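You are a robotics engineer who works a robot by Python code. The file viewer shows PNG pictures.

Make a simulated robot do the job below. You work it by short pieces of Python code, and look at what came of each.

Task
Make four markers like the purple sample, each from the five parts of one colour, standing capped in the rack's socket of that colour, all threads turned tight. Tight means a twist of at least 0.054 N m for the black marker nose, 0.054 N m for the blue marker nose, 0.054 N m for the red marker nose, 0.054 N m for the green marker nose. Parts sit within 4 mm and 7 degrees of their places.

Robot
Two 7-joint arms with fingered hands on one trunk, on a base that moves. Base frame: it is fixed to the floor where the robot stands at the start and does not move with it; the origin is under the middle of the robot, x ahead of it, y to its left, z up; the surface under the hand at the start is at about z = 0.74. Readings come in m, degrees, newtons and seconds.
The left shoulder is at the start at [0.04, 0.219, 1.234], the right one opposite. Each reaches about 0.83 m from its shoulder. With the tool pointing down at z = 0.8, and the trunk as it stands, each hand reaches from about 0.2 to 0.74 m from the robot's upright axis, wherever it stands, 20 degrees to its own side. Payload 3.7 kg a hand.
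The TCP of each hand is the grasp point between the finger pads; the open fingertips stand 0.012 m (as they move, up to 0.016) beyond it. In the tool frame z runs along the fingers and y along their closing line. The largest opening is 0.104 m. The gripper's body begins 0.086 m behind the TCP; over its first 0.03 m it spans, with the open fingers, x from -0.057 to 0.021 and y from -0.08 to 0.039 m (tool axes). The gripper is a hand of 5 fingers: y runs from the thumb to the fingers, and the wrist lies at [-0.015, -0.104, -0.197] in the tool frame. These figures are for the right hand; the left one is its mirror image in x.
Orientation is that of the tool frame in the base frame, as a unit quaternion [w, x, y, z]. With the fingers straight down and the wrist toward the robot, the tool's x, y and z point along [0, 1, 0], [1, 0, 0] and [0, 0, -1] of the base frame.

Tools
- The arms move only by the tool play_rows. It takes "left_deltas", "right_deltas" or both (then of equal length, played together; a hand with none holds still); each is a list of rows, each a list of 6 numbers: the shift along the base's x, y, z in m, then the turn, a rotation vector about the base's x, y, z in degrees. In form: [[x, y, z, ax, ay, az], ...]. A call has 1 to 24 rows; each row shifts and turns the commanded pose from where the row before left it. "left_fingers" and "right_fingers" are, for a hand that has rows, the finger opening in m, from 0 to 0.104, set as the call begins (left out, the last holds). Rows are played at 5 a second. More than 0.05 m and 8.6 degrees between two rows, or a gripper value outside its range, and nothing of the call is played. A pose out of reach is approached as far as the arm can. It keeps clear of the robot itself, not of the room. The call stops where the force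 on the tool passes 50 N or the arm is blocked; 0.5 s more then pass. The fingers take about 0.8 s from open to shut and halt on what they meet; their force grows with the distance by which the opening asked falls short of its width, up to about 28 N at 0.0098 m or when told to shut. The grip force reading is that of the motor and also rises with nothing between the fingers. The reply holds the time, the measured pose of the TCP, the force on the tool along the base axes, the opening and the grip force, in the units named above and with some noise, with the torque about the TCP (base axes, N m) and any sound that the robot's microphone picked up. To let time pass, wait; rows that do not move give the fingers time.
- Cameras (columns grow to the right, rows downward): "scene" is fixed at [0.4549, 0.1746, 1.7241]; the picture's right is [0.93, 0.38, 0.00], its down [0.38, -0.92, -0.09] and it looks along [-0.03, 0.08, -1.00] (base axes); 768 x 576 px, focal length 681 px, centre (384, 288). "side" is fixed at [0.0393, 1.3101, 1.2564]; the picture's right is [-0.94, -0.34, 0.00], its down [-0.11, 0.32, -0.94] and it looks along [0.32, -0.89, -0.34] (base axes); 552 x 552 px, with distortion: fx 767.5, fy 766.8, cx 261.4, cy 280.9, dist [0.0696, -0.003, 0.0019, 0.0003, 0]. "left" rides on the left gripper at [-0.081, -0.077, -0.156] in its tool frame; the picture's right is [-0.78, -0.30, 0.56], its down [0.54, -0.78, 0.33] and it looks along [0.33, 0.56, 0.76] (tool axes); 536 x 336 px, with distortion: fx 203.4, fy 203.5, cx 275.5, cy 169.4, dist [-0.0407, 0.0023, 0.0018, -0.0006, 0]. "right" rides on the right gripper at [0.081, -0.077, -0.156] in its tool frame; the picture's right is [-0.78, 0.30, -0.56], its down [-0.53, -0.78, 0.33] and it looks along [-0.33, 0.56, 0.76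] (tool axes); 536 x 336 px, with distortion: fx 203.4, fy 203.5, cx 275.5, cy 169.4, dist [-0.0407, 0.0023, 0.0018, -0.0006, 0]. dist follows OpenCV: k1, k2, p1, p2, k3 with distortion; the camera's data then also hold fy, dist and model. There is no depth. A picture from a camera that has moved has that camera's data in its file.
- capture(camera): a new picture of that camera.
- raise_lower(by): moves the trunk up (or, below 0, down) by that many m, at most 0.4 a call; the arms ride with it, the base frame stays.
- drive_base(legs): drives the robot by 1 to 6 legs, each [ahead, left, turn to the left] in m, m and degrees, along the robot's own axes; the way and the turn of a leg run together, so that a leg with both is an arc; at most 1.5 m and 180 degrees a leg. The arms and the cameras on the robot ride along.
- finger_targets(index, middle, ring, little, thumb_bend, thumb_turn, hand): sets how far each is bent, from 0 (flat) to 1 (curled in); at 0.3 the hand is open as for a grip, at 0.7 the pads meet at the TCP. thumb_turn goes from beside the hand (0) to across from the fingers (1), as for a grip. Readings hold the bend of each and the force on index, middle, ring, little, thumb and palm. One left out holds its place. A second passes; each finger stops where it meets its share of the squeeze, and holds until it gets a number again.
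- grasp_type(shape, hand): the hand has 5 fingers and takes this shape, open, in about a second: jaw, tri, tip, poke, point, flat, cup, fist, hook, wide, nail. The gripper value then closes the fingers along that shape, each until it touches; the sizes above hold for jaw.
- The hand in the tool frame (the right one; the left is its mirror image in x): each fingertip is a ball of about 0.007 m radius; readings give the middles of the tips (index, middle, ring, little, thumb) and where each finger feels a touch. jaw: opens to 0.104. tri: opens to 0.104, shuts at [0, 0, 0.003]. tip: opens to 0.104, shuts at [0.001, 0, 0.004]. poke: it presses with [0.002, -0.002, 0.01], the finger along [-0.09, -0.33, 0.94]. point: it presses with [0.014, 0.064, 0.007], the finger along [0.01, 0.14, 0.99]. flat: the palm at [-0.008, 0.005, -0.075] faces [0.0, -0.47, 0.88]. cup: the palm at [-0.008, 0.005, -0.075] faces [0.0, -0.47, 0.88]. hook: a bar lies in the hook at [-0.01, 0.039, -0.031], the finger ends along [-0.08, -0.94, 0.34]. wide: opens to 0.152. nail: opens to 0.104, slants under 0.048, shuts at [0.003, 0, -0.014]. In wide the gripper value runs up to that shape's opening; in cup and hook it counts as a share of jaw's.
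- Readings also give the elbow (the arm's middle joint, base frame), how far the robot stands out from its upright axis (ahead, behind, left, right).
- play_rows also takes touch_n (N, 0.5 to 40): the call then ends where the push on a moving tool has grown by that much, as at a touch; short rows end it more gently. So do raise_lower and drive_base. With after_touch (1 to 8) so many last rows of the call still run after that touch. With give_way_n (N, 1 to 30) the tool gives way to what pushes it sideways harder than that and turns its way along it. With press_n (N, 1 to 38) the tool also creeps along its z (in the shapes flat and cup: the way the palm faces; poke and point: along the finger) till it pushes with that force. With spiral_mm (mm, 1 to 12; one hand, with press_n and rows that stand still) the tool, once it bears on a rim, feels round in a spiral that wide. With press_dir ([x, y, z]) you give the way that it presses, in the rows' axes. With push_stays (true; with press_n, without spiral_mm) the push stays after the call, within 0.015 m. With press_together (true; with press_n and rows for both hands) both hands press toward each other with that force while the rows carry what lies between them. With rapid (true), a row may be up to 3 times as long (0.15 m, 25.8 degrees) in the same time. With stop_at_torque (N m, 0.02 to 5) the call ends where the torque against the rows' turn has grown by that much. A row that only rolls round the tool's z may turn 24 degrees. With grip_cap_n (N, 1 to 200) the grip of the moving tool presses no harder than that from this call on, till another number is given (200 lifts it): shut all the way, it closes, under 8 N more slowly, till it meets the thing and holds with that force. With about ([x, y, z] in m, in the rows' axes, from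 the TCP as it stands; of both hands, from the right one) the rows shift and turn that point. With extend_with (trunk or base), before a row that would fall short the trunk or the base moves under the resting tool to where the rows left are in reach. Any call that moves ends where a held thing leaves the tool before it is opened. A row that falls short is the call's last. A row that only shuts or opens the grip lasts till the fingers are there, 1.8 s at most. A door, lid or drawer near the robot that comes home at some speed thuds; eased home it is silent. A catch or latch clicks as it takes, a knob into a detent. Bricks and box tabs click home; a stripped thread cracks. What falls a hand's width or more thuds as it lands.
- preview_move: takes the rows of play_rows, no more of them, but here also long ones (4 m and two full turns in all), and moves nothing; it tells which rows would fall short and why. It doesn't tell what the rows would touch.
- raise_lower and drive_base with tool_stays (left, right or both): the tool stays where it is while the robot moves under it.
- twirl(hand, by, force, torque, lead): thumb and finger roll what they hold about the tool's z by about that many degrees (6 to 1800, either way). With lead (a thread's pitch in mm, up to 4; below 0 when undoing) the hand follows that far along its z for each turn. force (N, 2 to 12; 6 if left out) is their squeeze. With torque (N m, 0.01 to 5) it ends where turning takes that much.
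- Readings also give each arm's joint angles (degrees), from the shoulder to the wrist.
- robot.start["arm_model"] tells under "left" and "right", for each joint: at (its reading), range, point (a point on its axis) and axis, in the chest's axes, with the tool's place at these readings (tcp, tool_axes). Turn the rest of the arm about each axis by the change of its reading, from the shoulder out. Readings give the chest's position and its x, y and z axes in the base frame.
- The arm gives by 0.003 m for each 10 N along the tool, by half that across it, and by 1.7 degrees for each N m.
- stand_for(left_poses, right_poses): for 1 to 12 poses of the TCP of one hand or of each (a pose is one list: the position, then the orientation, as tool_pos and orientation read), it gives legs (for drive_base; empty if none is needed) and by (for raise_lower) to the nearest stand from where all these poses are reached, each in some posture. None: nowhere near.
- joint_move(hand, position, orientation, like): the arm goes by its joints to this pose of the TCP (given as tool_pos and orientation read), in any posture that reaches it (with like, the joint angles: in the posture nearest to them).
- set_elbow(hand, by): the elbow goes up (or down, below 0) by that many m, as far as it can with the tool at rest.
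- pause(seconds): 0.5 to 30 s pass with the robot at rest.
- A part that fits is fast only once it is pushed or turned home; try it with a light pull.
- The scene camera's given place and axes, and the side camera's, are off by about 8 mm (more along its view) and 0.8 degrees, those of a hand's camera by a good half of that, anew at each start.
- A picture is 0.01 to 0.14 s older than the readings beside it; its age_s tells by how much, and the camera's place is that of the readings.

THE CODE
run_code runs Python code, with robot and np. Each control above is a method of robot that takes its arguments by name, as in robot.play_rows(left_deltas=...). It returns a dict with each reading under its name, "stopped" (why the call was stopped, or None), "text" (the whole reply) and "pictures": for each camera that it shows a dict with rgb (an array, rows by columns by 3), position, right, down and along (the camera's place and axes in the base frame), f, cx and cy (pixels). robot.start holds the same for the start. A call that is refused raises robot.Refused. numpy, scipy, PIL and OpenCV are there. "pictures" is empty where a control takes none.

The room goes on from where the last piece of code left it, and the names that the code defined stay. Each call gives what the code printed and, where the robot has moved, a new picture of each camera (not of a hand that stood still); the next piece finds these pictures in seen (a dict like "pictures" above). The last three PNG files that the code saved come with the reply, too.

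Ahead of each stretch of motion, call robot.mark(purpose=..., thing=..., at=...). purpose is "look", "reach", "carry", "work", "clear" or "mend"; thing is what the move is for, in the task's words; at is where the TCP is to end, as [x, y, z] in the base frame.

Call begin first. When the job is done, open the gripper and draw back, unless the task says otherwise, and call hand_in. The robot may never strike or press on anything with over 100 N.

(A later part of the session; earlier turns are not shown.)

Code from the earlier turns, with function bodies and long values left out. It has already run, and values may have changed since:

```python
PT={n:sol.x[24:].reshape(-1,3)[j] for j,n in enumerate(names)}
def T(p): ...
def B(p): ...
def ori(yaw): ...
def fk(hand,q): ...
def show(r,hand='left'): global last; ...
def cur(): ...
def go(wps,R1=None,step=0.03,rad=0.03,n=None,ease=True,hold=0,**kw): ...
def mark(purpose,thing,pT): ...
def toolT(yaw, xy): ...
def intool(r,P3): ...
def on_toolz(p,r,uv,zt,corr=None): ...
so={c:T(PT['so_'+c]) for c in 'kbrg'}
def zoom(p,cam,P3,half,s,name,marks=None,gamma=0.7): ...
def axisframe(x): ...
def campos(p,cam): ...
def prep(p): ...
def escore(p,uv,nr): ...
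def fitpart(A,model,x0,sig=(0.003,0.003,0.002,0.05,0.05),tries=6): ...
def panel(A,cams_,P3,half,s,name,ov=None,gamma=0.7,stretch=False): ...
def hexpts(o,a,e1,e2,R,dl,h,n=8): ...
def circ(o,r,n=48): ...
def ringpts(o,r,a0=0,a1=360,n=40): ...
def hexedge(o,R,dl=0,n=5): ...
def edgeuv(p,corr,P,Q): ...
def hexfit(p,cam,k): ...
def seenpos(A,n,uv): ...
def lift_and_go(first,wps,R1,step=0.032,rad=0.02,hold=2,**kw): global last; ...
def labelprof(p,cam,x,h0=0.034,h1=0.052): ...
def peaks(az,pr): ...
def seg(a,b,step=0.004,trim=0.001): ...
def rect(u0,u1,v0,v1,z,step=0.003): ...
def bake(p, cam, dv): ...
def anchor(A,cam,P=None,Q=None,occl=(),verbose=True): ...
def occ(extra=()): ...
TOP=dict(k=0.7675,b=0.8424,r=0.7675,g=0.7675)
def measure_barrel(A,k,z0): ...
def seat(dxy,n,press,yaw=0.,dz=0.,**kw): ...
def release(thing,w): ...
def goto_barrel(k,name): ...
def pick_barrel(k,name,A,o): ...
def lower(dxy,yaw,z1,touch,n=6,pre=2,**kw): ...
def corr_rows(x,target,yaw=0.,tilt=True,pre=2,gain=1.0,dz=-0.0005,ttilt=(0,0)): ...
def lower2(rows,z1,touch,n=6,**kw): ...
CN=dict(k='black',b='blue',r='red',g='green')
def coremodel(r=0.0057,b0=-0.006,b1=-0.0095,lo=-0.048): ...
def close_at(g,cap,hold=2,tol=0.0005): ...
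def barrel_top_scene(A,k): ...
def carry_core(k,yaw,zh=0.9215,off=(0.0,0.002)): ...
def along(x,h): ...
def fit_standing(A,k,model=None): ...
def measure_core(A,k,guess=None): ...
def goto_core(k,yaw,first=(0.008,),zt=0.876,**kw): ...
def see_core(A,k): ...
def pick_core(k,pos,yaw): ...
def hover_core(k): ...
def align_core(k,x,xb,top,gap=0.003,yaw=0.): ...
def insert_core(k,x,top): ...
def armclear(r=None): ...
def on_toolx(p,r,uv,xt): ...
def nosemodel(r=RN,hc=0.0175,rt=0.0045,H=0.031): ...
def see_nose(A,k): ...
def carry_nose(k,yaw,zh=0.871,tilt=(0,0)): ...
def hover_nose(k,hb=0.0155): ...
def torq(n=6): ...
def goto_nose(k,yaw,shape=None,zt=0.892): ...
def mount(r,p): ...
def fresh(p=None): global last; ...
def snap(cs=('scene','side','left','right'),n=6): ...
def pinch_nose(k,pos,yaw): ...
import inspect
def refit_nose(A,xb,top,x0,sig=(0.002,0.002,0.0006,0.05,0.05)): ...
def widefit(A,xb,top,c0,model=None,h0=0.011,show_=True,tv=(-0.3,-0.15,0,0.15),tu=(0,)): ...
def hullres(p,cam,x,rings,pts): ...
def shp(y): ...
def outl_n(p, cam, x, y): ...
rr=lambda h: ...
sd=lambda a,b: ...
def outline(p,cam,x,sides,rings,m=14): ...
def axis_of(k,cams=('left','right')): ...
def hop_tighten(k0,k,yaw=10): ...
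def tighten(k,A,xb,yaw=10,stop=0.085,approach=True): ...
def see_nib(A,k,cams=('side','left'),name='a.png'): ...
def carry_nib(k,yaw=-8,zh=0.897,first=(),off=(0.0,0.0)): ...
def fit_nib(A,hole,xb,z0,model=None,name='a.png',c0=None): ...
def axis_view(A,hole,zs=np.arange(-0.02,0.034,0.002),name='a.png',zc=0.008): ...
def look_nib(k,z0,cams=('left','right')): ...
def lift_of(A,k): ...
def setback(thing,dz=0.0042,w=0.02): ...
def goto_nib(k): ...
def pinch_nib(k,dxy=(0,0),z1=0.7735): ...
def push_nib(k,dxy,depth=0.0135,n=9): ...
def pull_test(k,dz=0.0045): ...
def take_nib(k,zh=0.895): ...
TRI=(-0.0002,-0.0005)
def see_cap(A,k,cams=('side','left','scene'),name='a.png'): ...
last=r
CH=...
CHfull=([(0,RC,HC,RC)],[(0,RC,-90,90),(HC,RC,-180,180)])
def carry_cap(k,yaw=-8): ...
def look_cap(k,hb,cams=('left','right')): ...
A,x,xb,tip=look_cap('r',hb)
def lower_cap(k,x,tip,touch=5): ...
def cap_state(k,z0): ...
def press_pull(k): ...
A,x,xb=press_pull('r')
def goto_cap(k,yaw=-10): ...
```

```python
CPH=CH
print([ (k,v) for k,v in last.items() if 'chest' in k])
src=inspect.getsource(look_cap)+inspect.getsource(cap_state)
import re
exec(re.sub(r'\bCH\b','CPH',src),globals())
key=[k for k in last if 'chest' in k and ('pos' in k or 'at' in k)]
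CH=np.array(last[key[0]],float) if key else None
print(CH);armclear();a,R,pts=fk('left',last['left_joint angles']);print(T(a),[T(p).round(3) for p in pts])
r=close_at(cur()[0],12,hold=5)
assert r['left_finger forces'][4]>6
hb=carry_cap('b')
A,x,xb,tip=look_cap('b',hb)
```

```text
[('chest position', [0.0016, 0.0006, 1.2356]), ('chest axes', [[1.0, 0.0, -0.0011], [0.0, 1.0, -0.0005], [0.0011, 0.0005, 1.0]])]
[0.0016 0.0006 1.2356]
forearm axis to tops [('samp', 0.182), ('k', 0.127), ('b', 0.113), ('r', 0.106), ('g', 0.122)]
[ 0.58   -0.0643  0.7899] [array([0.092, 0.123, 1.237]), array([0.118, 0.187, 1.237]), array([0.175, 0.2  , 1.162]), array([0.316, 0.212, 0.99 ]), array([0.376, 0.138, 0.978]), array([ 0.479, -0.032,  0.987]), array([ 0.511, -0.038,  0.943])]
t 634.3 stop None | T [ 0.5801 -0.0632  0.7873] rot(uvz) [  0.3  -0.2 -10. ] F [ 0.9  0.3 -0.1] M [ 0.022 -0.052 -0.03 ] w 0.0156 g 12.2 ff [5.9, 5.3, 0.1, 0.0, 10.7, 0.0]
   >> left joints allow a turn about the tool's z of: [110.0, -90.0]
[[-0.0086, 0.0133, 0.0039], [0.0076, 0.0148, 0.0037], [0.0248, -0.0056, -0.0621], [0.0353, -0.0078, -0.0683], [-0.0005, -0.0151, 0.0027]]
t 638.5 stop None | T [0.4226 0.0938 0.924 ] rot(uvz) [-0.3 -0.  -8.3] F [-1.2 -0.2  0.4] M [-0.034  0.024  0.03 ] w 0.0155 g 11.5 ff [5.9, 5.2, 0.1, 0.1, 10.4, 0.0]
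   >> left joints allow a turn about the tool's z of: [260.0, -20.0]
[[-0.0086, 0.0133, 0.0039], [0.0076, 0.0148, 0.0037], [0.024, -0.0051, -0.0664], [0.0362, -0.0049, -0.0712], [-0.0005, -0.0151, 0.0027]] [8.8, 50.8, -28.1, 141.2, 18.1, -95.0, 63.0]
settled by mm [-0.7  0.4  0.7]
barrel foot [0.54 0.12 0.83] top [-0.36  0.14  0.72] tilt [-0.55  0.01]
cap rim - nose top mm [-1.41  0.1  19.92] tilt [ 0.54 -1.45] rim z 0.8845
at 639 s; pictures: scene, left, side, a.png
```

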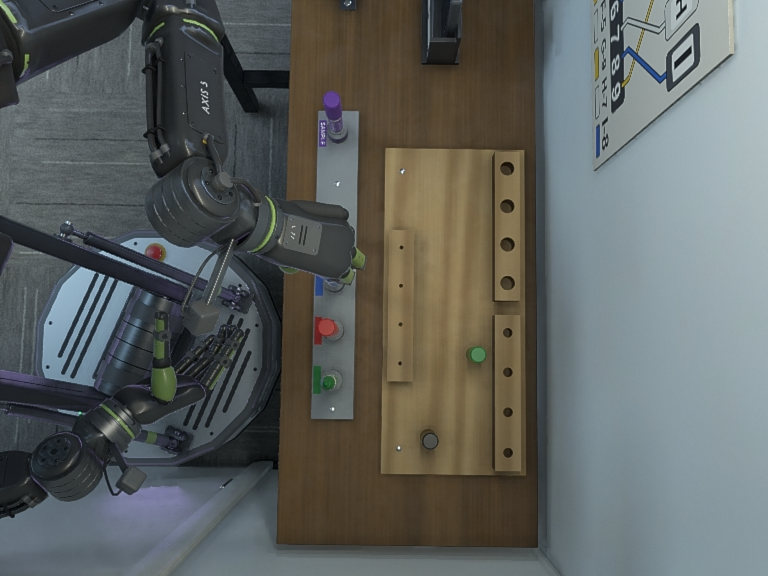

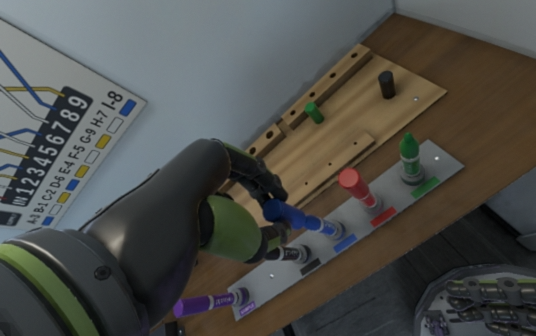

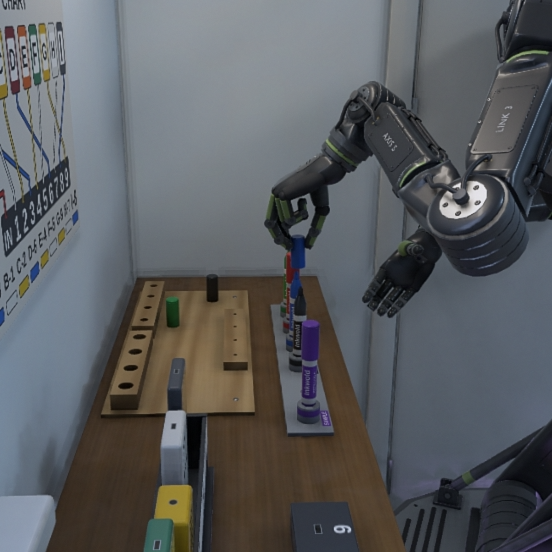

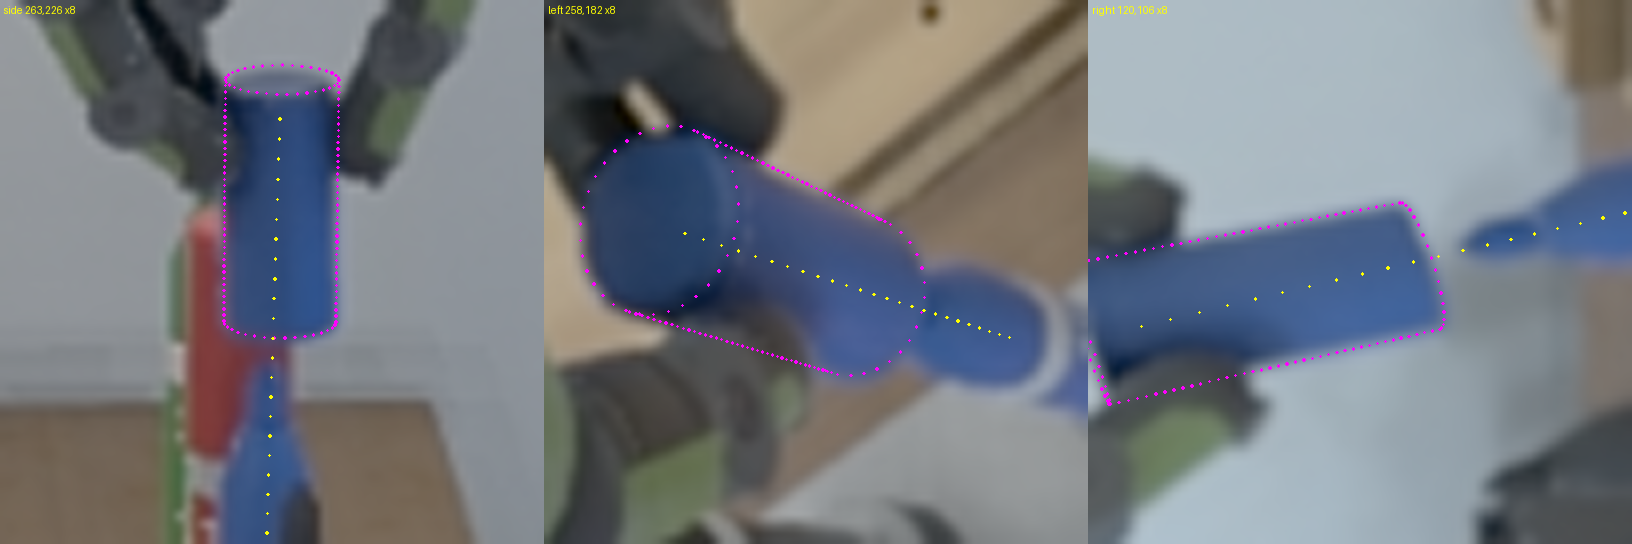

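```python
def lower_cap(k,x,tip,touch=6):
    p0,_=cur();hb=p0[2]-x[2]
    rows=corr_rows(x,tip+[0.0002,0,0],pre=2,dz=-0.004,gain=0.9,ttilt=(0,np.radians(-0.7)))
    rest=x[2]-0.008-0.8322
    steps=[0.005]*6+[(rest-0.03)/5]*5
    r=robot.play_rows(left_deltas=rows+[[0,0,-float(s),0,0,0] for s in steps],touch_n=touch);show(r);print(r['left_fingertips'],'rim z by readings',cur()[0][2]-hb)
    return cap_state(k,0.835)
A,x,xb=lower_cap('b',x,tip)
```

```text
t 641.5 stop None | T [0.4221 0.0941 0.8734] rot(uvz) [-1.  -0.8 -8.1] F [ 0.3 -0.6  5.9] M [ 0.004 -0.045 -0.01 ] w 0.0157 g 12.2 ff [6.5, 6.0, 0.0, 0.0, 11.3, 0.1]
   >> left joints allow a turn about the tool's z of: [260.0, -70.0]
   >> heard: snap
[[-0.0086, 0.0133, 0.0039], [0.008, 0.0146, 0.0033], [0.024, -0.0051, -0.0664], [0.0362, -0.0049, -0.0712], [-0.0005, -0.0151, 0.0027]] rim z by readings 0.8332899040882648
settled by mm [0.8 0.9 0.7]
marker foot vs seat mm [0.57 0.12 0.21] tilt [-0.85 -0.05]
cap rim z 0.8355 above marker foot mm 86.51 off axis [-0.12 -0.13] tilt [-1.45 -1.5 ]
at 642 s; pictures: scene, left, side, a.png
```

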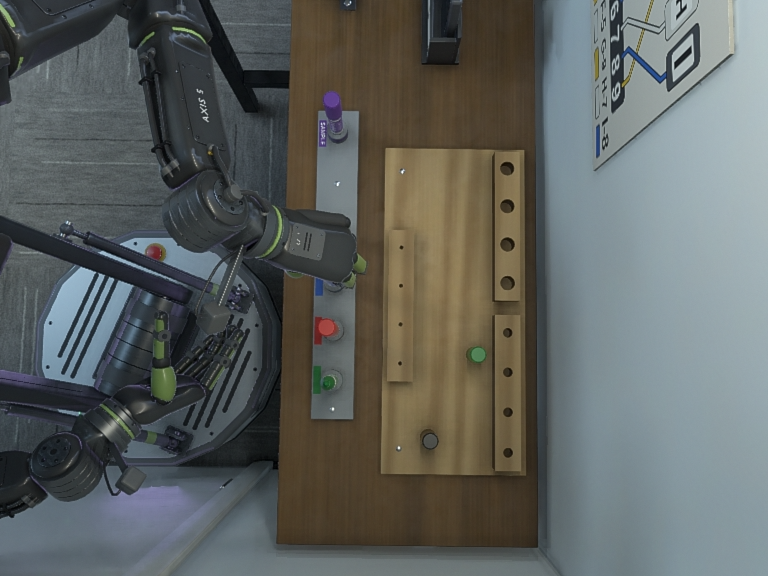

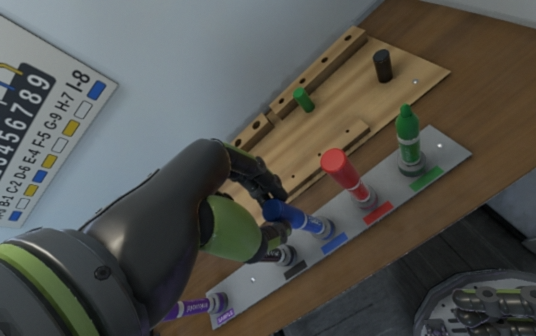

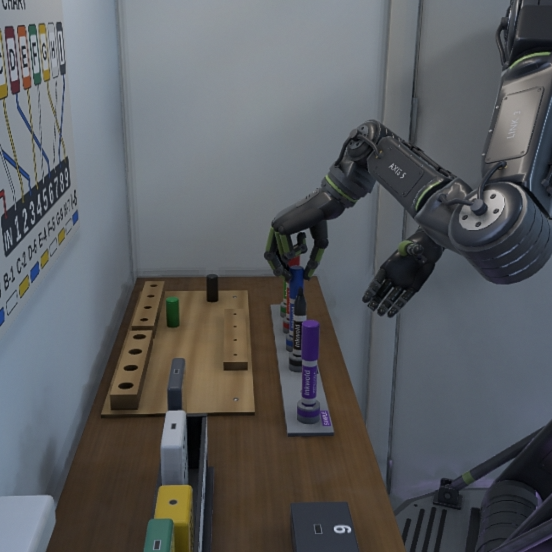

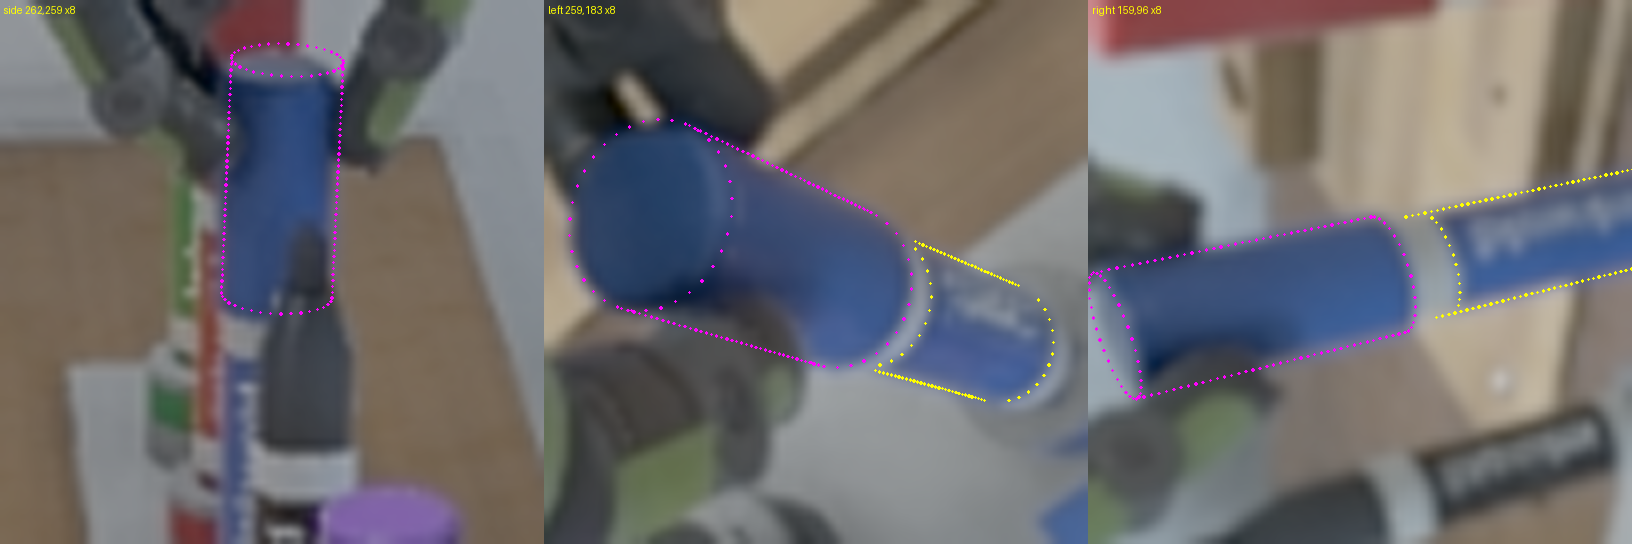

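```python
def pull_cap(k,dz=0.006):
    mark('work',CN[k]+' marker cap',cur()[0])
    r=robot.play_rows(left_deltas=[[0,0,dz/3,0,0,0]]*3+[[0.]*6]);show(r)
    A,x,xb=cap_state(k,0.838)
    assert xb[2]-0.7488>0.0014 and x[2]-xb[2]<0.0877,'marker did not follow'
    TOP[k]=0.8825
    setback(CN[k]+' marker cap',xb[2]-0.7488+0.0012,w=0.036)
pull_cap('b')
goto_cap('g')
```

```text
t 642.4 stop None | T [0.4227 0.0932 0.8779] rot(uvz) [-0.9 -0.6 -8.2] F [ 0.1 -0.   0.7] M [-0.017 -0.015 -0.01 ] w 0.0155 g 11.2 ff [6.2, 5.5, 0.0, 0.0, 10.6, 0.0]
   >> left joints allow a turn about the tool's z of: [260.0, -60.0]
settled by mm [-1.7  0.8  0.6]
marker foot vs seat mm [0.3  0.26 3.04] tilt [-0.89 -0.16]
cap rim z 0.8385 above marker foot mm 86.68 off axis [-0.12  0.1 ] tilt [-0.84 -1.44]
t 643.8 stop stopped in row 4 (left hand): the force on the tool changed by as much as was asked; the commanded pose now lies on the row's line, as far along as the tool got | T [0.423  0.0928 0.8729] rot(uvz) [-0.9 -0.6 -8.2] F [-0.   0.4  1.2] M [0.013 0.006 0.01 ] w 0.0155 g 11.9 ff [6.3, 5.4, 0.0, 0.0, 10.7, 0.0]
   >> left joints allow a turn about the tool's z of: [260.0, -70.0]
   >> stopped in row 4 (left hand): the force on the tool changed by as much as was asked; the commanded pose now lies on the row's line, as far along as the tool got
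t 646.1 stop None | T [0.4239 0.0942 0.8766] rot(uvz) [-0.9 -0.6 -8.2] F [ 0.1 -0.2  0. ] M [-0.022 -0.002  0.05 ] w 0.0357 g 0.1 ff [0.1, 0.1, 0.1, 0.0, 0.1, 0.0]
   >> left joints allow a turn about the tool's z of: [260.0, -70.0]
t 649.4 stop None | T [ 0.6255 -0.0091  0.8095] rot(uvz) [-0.1 -0.2 -9.8] F [-0.4 -0.6  0.4] M [ 0.046 -0.018  0.03 ] w 0.0357 g 0.0 ff [0.0, 0.1, 0.0, 0.0, 0.1, 0.0]
   >> left joints allow a turn about the tool's z of: [100.0, -90.0]
t 651.1 stop None | T [ 0.6235 -0.005   0.7851] rot(uvz) [  0.3   0.  -10.3] F [ 0.4 -1.  -0.3] M [-0.011  0.026  0.02 ] w 0.0357 g 0.0 ff [0.0, 0.1, 0.0, 0.0, 0.0, 0.0]
   >> left joints allow a turn about the tool's z of: [90.0, -90.0]
forearm axis to tops [('samp', 0.17), ('k', 0.117), ('b', 0.111), ('r', 0.128), ('g', 0.163)]
error mm [ 0.7 -2.7  0.9]
t 652.8 stop None | T [ 0.6239 -0.0073  0.7838] rot(uvz) [  0.2  -0.  -10.3] F [-0.9 -0.8  0.3] M [-0.004 -0.009 -0.07 ] w 0.0136 g 9.9 ff [4.0, 3.7, 0.0, 0.0, 7.9, 0.1]
   >> left joints allow a turn about the tool's z of: [90.0, -90.0]
[[-0.0094, 0.0144, 0.004], [0.0091, 0.0139, 0.004], [0.0248, -0.0061, -0.0592], [0.0358, -0.008, -0.0666], [0.0006, -0.0145, 0.0032]]
at 653 s; pictures: scene, left, side, a.png
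```

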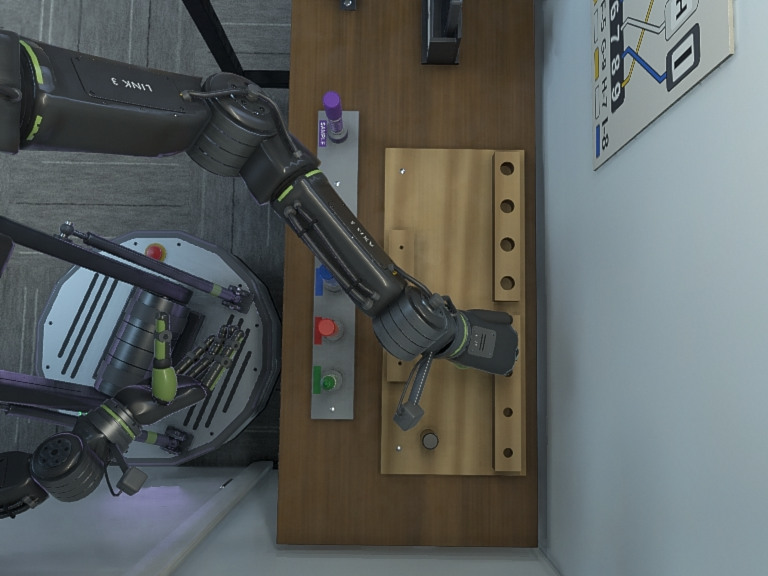

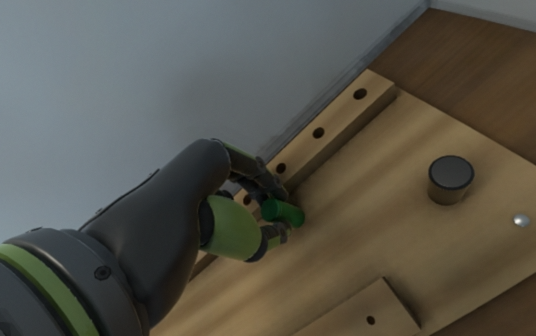

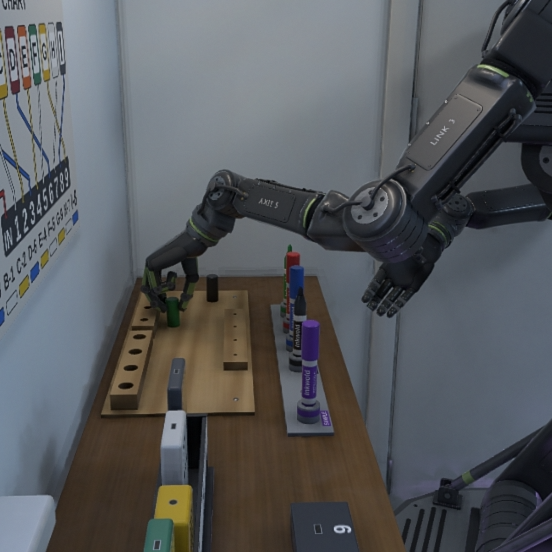

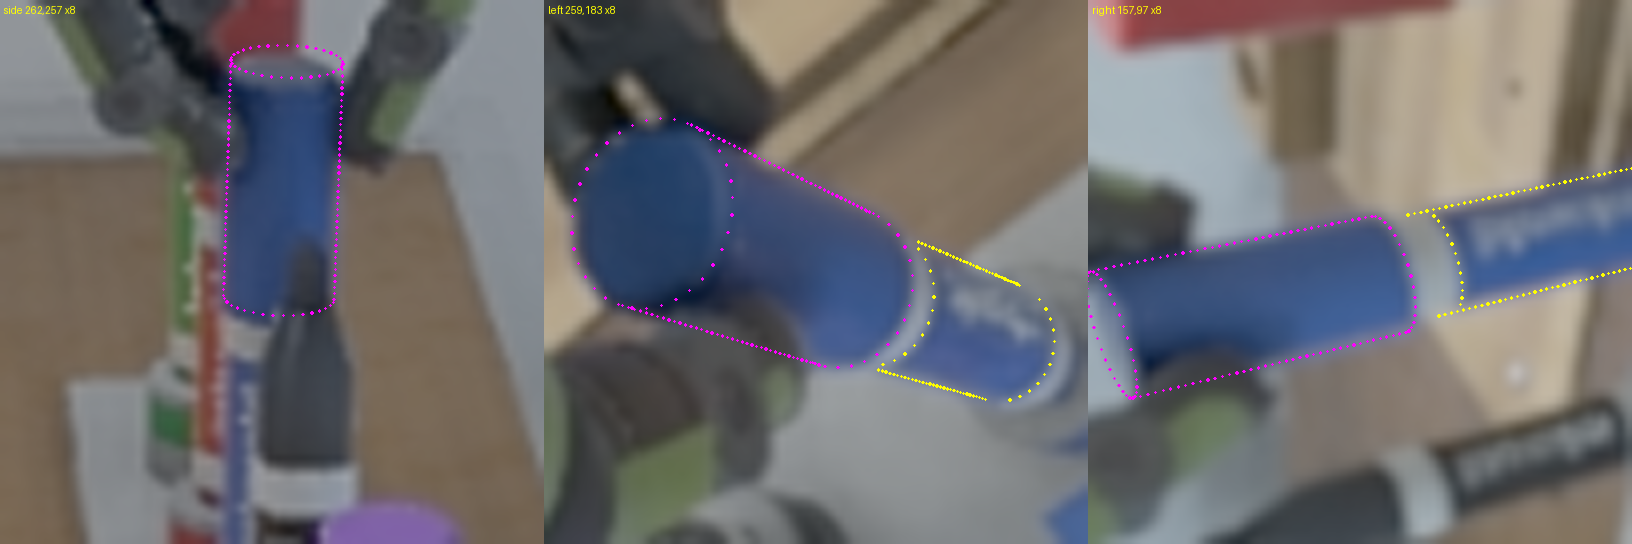

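```python
hb=carry_cap('g')
A,x,xb,tip=look_cap('g',hb)
```

```text
t 656.5 stop None | T [ 0.4214 -0.0477  0.9228] rot(uvz) [ 0.   0.2 -8.1] F [0.4 0.4 0.2] M [-0.035 -0.008  0.   ] w 0.0145 g 11.8 ff [6.7, 5.8, 0.0, 0.1, 11.2, 0.0]
   >> left joints allow a turn about the tool's z of: [260.0, 0.0]
[[-0.0093, 0.0151, 0.0048], [0.0091, 0.0139, 0.004], [0.0252, -0.0038, -0.0652], [0.0369, -0.0053, -0.0713], [-0.0013, -0.0154, 0.0028]] [27.9, 23.0, -47.5, 126.4, 4.2, -109.9, 62.5]
settled by mm [-1.5 -0.2  1.1]
barrel foot [0.43 0.25 0.54] top [-0.14 -0.12  0.44] tilt [-0.35 -0.22]
cap rim - nose top mm [-2.41 -2.9  21.86] tilt [1.1  0.96] rim z 0.8862
at 656 s; pictures: scene, left, side, a.png
```

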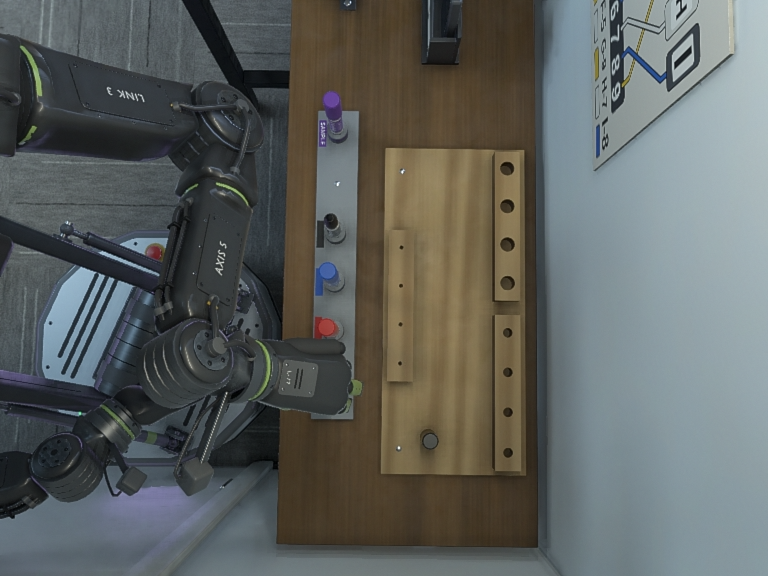

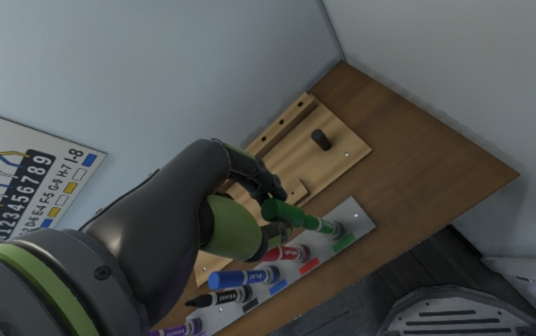

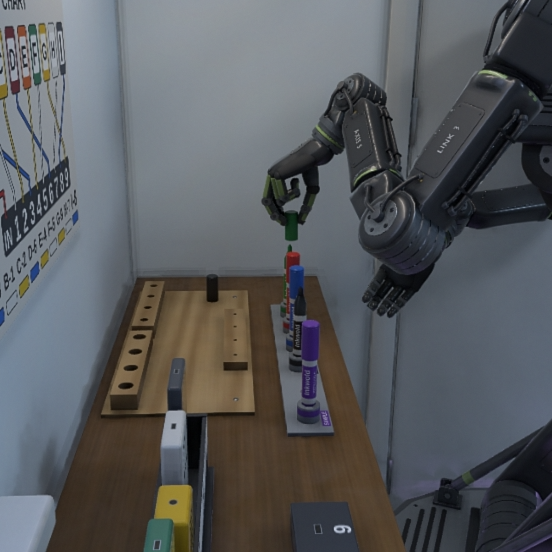

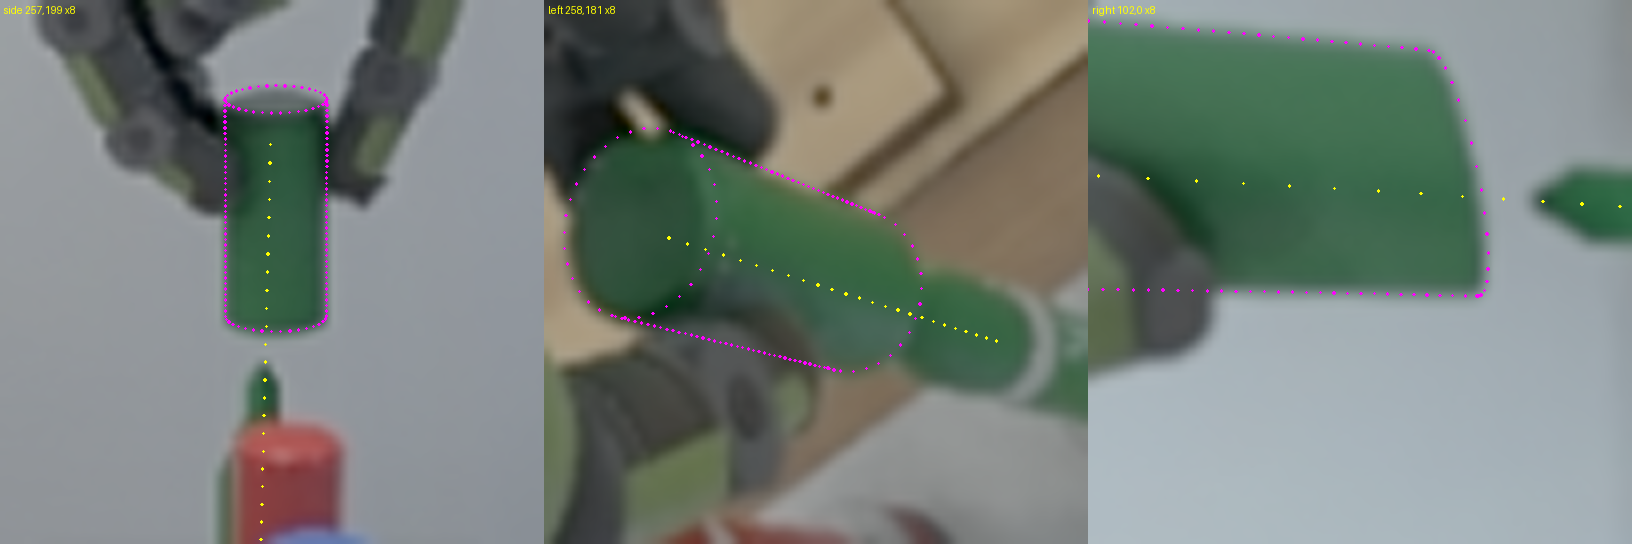

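```python
def lower_cap(k,x,tip,touch=6):
    p0,_=cur();hb=p0[2]-x[2]
    rows=corr_rows(x,tip+[0.0002,0,0],pre=3,dz=-0.003,gain=0.95,ttilt=(0,np.radians(-0.3)))
    rest=x[2]-0.009-0.8322
    steps=[0.005]*6+[(rest-0.03)/5]*5
    r=robot.play_rows(left_deltas=rows+[[0,0,-float(s),0,0,0] for s in steps],touch_n=touch);show(r);print(r['left_fingertips'],'rim z by readings',cur()[0][2]-hb)
    return cap_state(k,0.835)
A,x,xb=lower_cap('g',x,tip)
```

```text
t 659.7 stop None | T [ 0.4231 -0.0484  0.8708] rot(uvz) [ 1.3 -1.1 -7.6] F [-0.3 -0.2  5.1] M [-0.002 -0.032 -0.03 ] w 0.0157 g 11.6 ff [6.2, 7.0, 0.0, 0.0, 11.6, 0.0]
   >> left joints allow a turn about the tool's z of: [260.0, -40.0]
   >> heard: snap
[[-0.0096, 0.0145, 0.0031], [0.0091, 0.0139, 0.004], [0.0252, -0.0038, -0.0652], [0.0369, -0.0053, -0.0713], [-0.0001, -0.015, 0.0038]] rim z by readings 0.8331387599256767
settled by mm [-1.6  2.5  0.7]
marker foot vs seat mm [0.27 0.15 0.03] tilt [-0.97 -0.26]
cap rim z 0.8346 above marker foot mm 85.81 off axis [0.14 0.1 ] tilt [-1.45 -0.73]
at 660 s; pictures: scene, left, side, a.png
```

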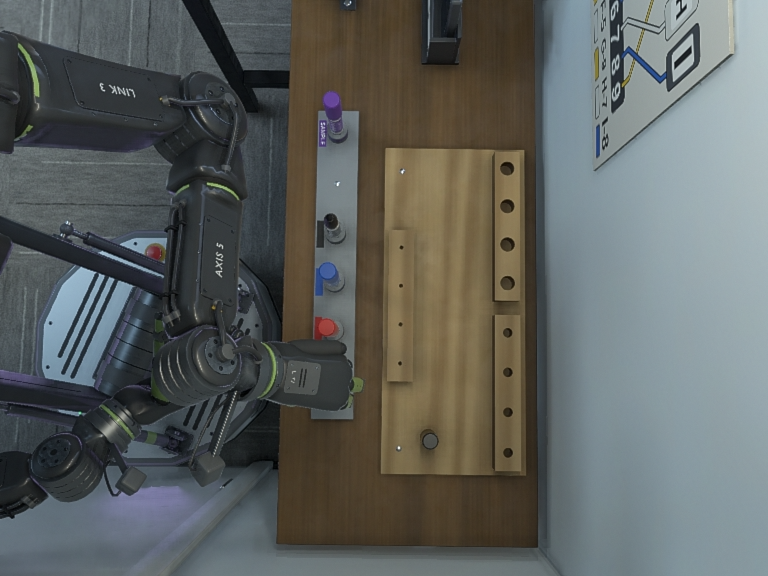

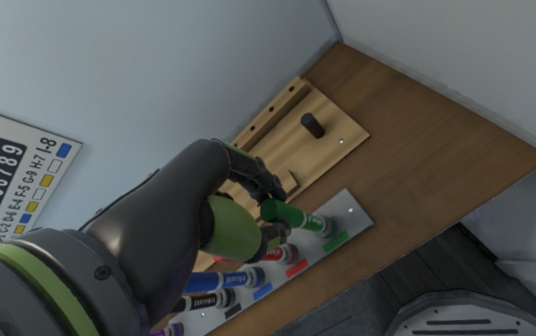

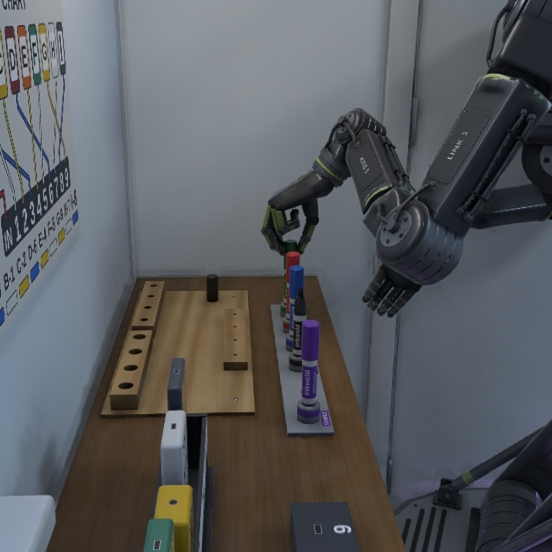

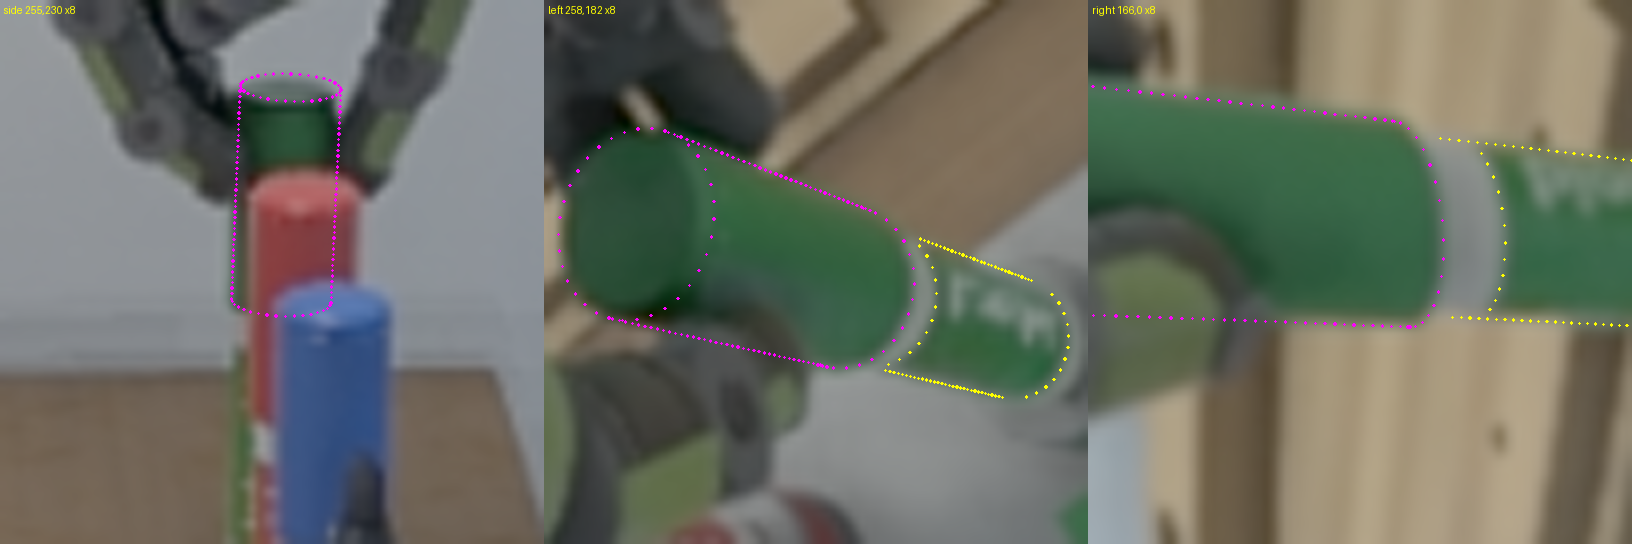

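```python
pull_cap('g')
goto_cap('k',yaw=-15)
```

```text
t 661.1 stop None | T [ 0.4232 -0.0467  0.8736] rot(uvz) [ 1.2 -0.8 -7.8] F [ 0.7 -0.5  0.4] M [0.005 0.041 0.01 ] w 0.0159 g 11.7 ff [6.2, 5.3, 0.0, 0.0, 10.8, 0.0]
   >> left joints allow a turn about the tool's z of: [260.0, -20.0]
settled by mm [-0.6 -0.6  0.8]
marker foot vs seat mm [0.38 0.35 2.22] tilt [-0.68 -0.41]
cap rim z 0.8373 above marker foot mm 86.26 off axis [-0.38  0.27] tilt [-0.58 -1.97]
t 662.1 stop None | T [ 0.4224 -0.0468  0.8717] rot(uvz) [ 1.2 -0.8 -7.8] F [-0.2  0.1  0.4] M [0.018 0.046 0.03 ] w 0.0154 g 12.0 ff [6.0, 5.9, 0.0, 0.0, 11.4, 0.1]
   >> left joints allow a turn about the tool's z of: [260.0, -20.0]
t 663.6 stop None | T [ 0.4225 -0.0468  0.8717] rot(uvz) [ 1.4 -0.8 -7.8] F [-0.6 -0.4  0.1] M [0.004 0.009 0.01 ] w 0.0362 g 0.1 ff [0.0, 0.0, 0.0, 0.1, 0.0, 0.1]
   >> left joints allow a turn about the tool's z of: [260.0, -20.0]
t 666.5 stop None | T [ 0.5618 -0.1254  0.8089] rot(uvz) [  0.2  -0.  -15.1] F [ 0.5 -0.3  1. ] M [-0.034  0.024  0.01 ] w 0.0355 g 0.1 ff [0.0, 0.0, 0.2, 0.1, 0.1, 0.1]
   >> left joints allow a turn about the tool's z of: [110.0, -80.0]
t 667.7 stop None | T [ 0.5604 -0.1248  0.7862] rot(uvz) [ -0.3  -0.1 -15.1] F [-0.6 -0.1  0.6] M [ 0.009 -0.004  0.   ] w 0.0355 g 0.1 ff [0.0, 0.0, 0.1, 0.0, 0.0, 0.1]
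   >> left joints allow a turn about the tool's z of: [100.0, -80.0]
forearm axis to tops [('samp', 0.206), ('k', 0.142), ('b', 0.118), ('r', 0.106), ('g', 0.105)]
error mm [-0.7  0.5 -0.2]
t 670.2 stop None | T [ 0.5604 -0.1249  0.7859] rot(uvz) [ -0.3  -0.1 -15.1] F [ 0.9 -0.6  0.3] M [-0.009  0.004  0.01 ] w 0.0136 g 11.2 ff [4.6, 5.6, 0.0, 0.0, 10.0, 0.1]
   >> left joints allow a turn about the tool's z of: [100.0, -80.0]
[[-0.0098, 0.0118, 0.0047], [0.0083, 0.0117, 0.0035], [0.0257, -0.0053, -0.0637], [0.0357, -0.006, -0.07], [0.0002, -0.0174, 0.0037]]
at 670 s; pictures: scene, left, side, a.png
```

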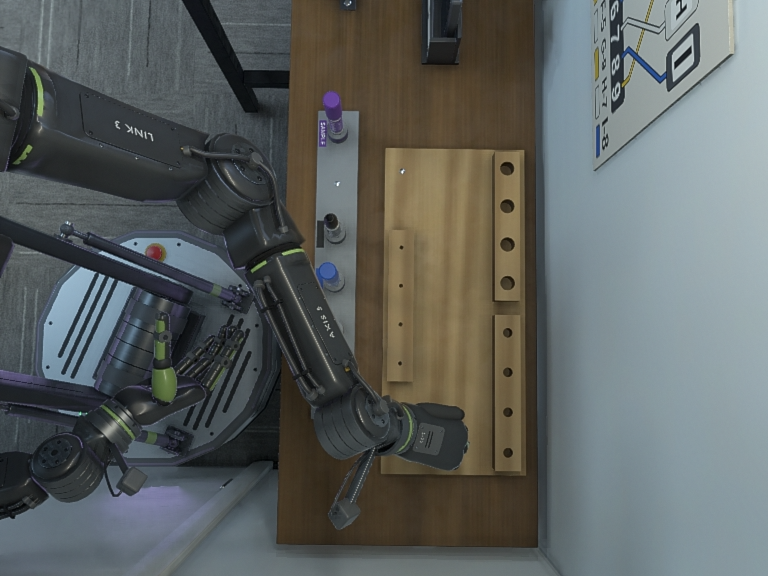

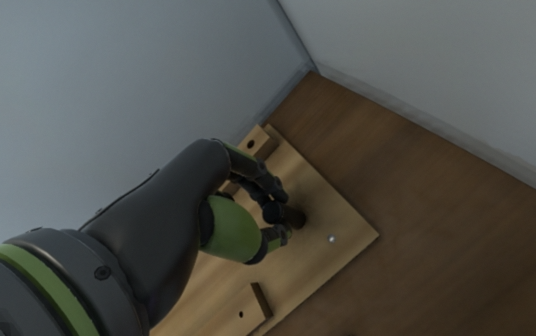

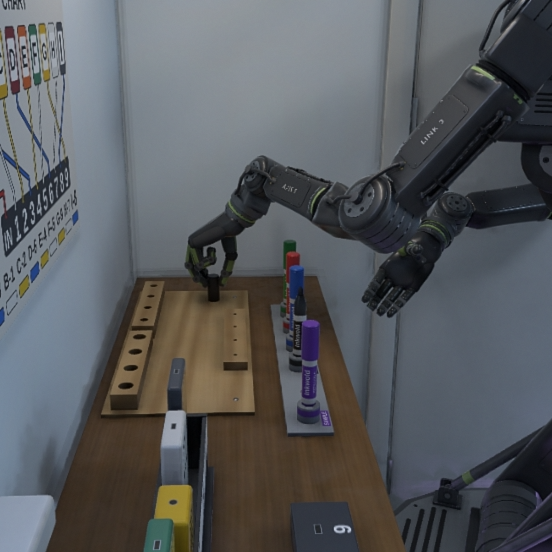

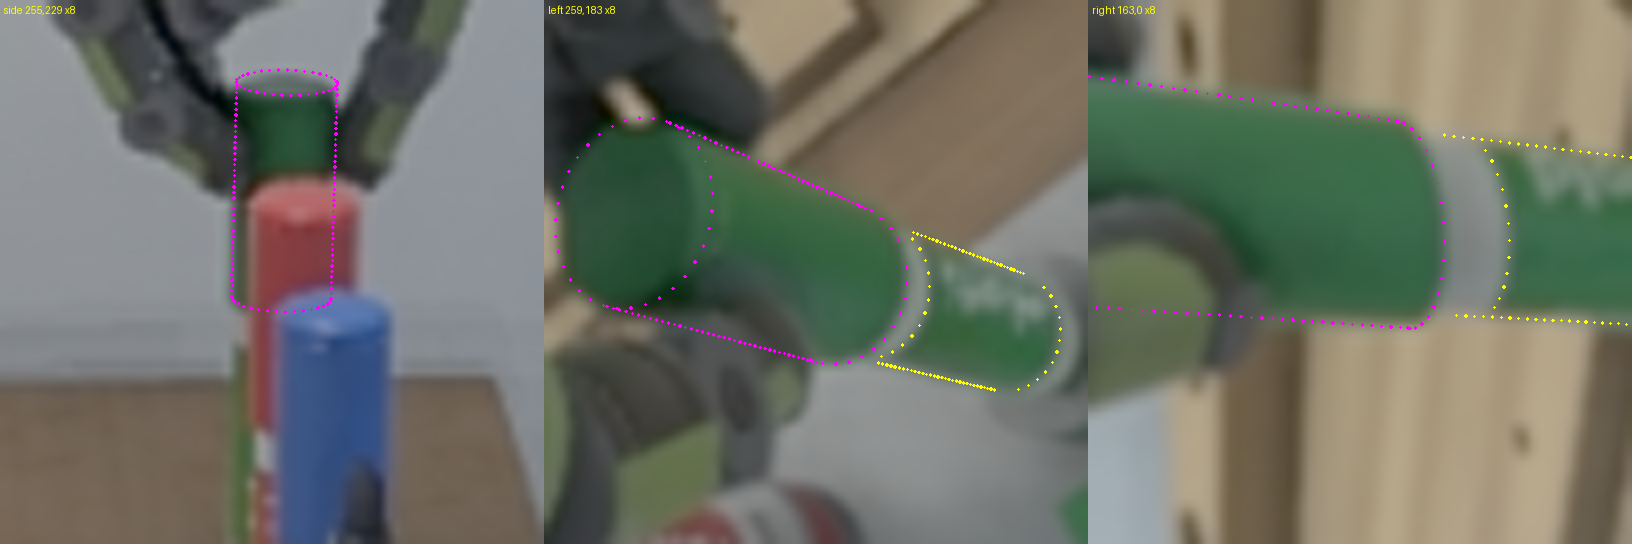

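```python
hb=carry_cap('k')
A,x,xb,tip=look_cap('k',hb)
```

```text
t 674.7 stop None | T [0.4209 0.1648 0.9243] rot(uvz) [-0.1  0.3 -8. ] F [-0.7  0.2  0.5] M [ 0.011 -0.026 -0.01 ] w 0.0136 g 12.4 ff [5.1, 6.6, 0.1, 0.0, 11.2, 0.0]
   >> left joints allow a turn about the tool's z of: [250.0, -40.0]
[[-0.0098, 0.0118, 0.0047], [0.0083, 0.0117, 0.0035], [0.0253, -0.004, -0.0667], [0.0379, -0.0064, -0.0709], [0.0004, -0.0163, 0.0033]] [-14.4, 71.5, -9.0, 143.0, 26.3, -76.2, 69.5]
settled by mm [1.1 2.7 1.1]
barrel foot [0.74 0.   0.87] top [-1.04  0.68  0.75] tilt [-1.09  0.41]
cap rim - nose top mm [-1.4   2.46 21.27] tilt [-0.17 -0.51] rim z 0.8859
at 675 s; pictures: scene, left, side, a.png
```

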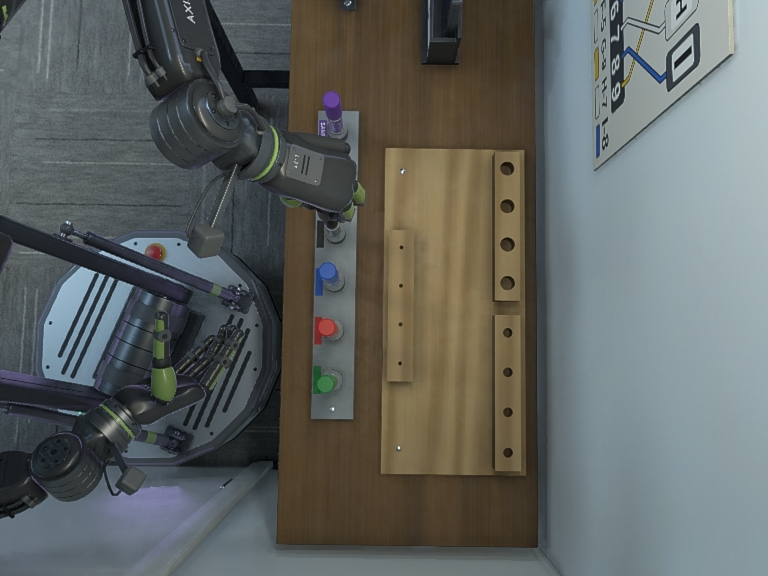

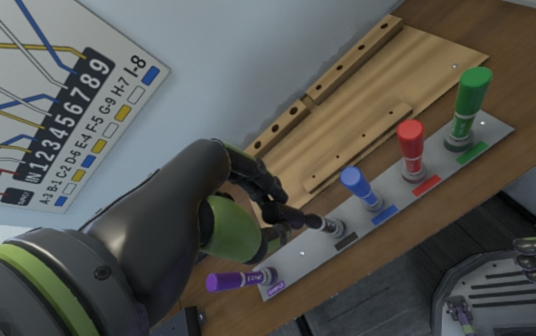

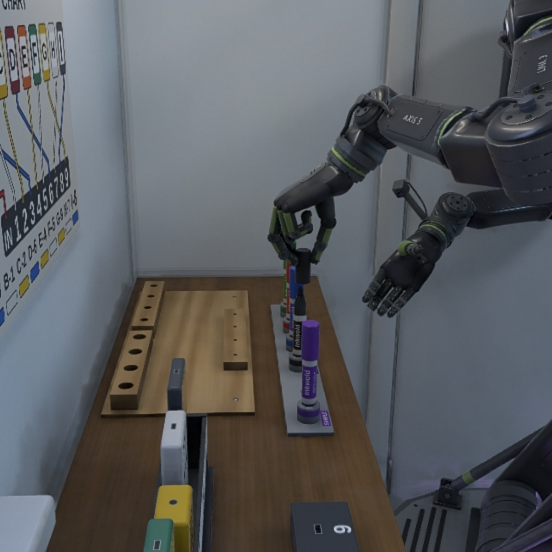

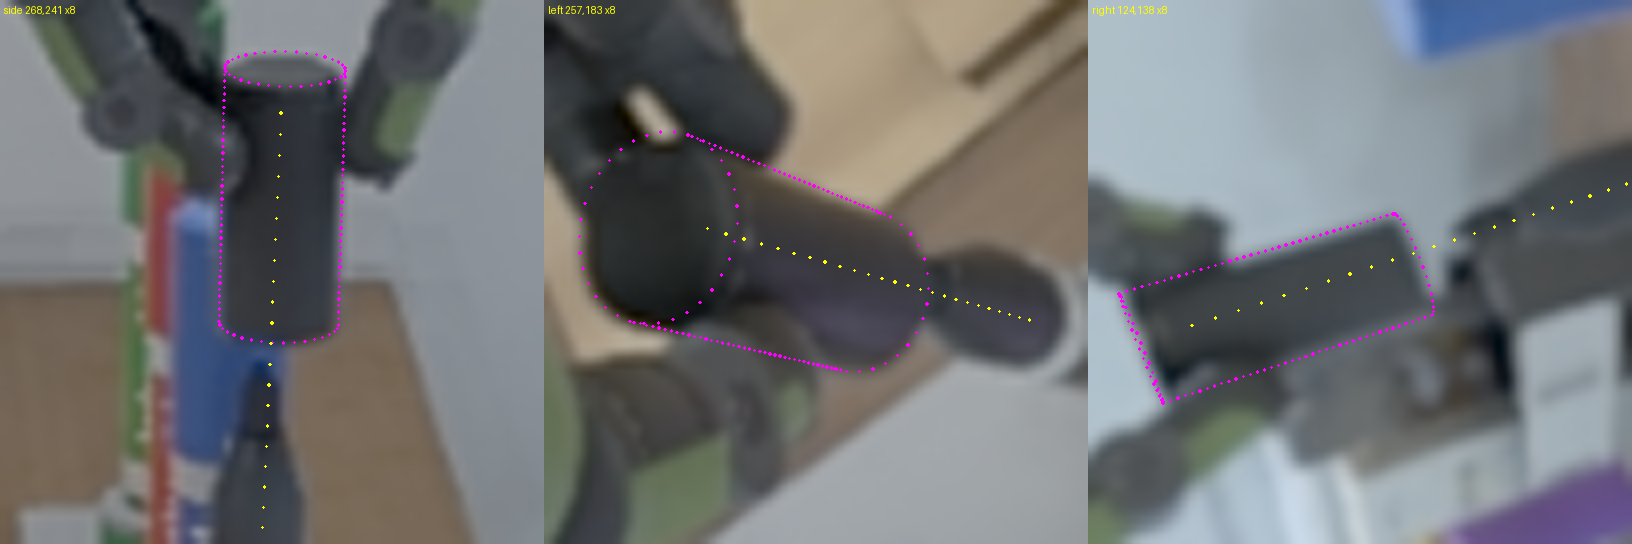

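```python
tip=np.array([so['k'][0],so['k'][1]+0.0003,tip[2]])
A,x,xb=lower_cap('k',x,tip)
```

```text
t 677.8 stop None | T [0.4254 0.1614 0.8742] rot(uvz) [-0.1  0.3 -8. ] F [0.5 0.1 2.7] M [ 0.    0.   -0.01] w 0.012 g 11.9 ff [4.9, 7.2, 0.0, 0.0, 11.5, 0.0]
   >> left joints allow a turn about the tool's z of: [40.0, -40.0]
   >> heard: snap
[[-0.0098, 0.0118, 0.0047], [0.0083, 0.0117, 0.0035], [0.0253, -0.004, -0.0667], [0.0379, -0.0064, -0.0709], [0.0006, -0.017, 0.0036]] rim z by readings 0.834744391391994
settled by mm [-0.4  1.1 -0.1]
marker foot vs seat mm [0.49 0.27 0.28] tilt [-0.55 -0.66]
cap rim z 0.8361 above marker foot mm 87.07 off axis [0.31 0.16] tilt [-1.35 -2.01]
at 678 s; pictures: scene, left, side, a.png
```

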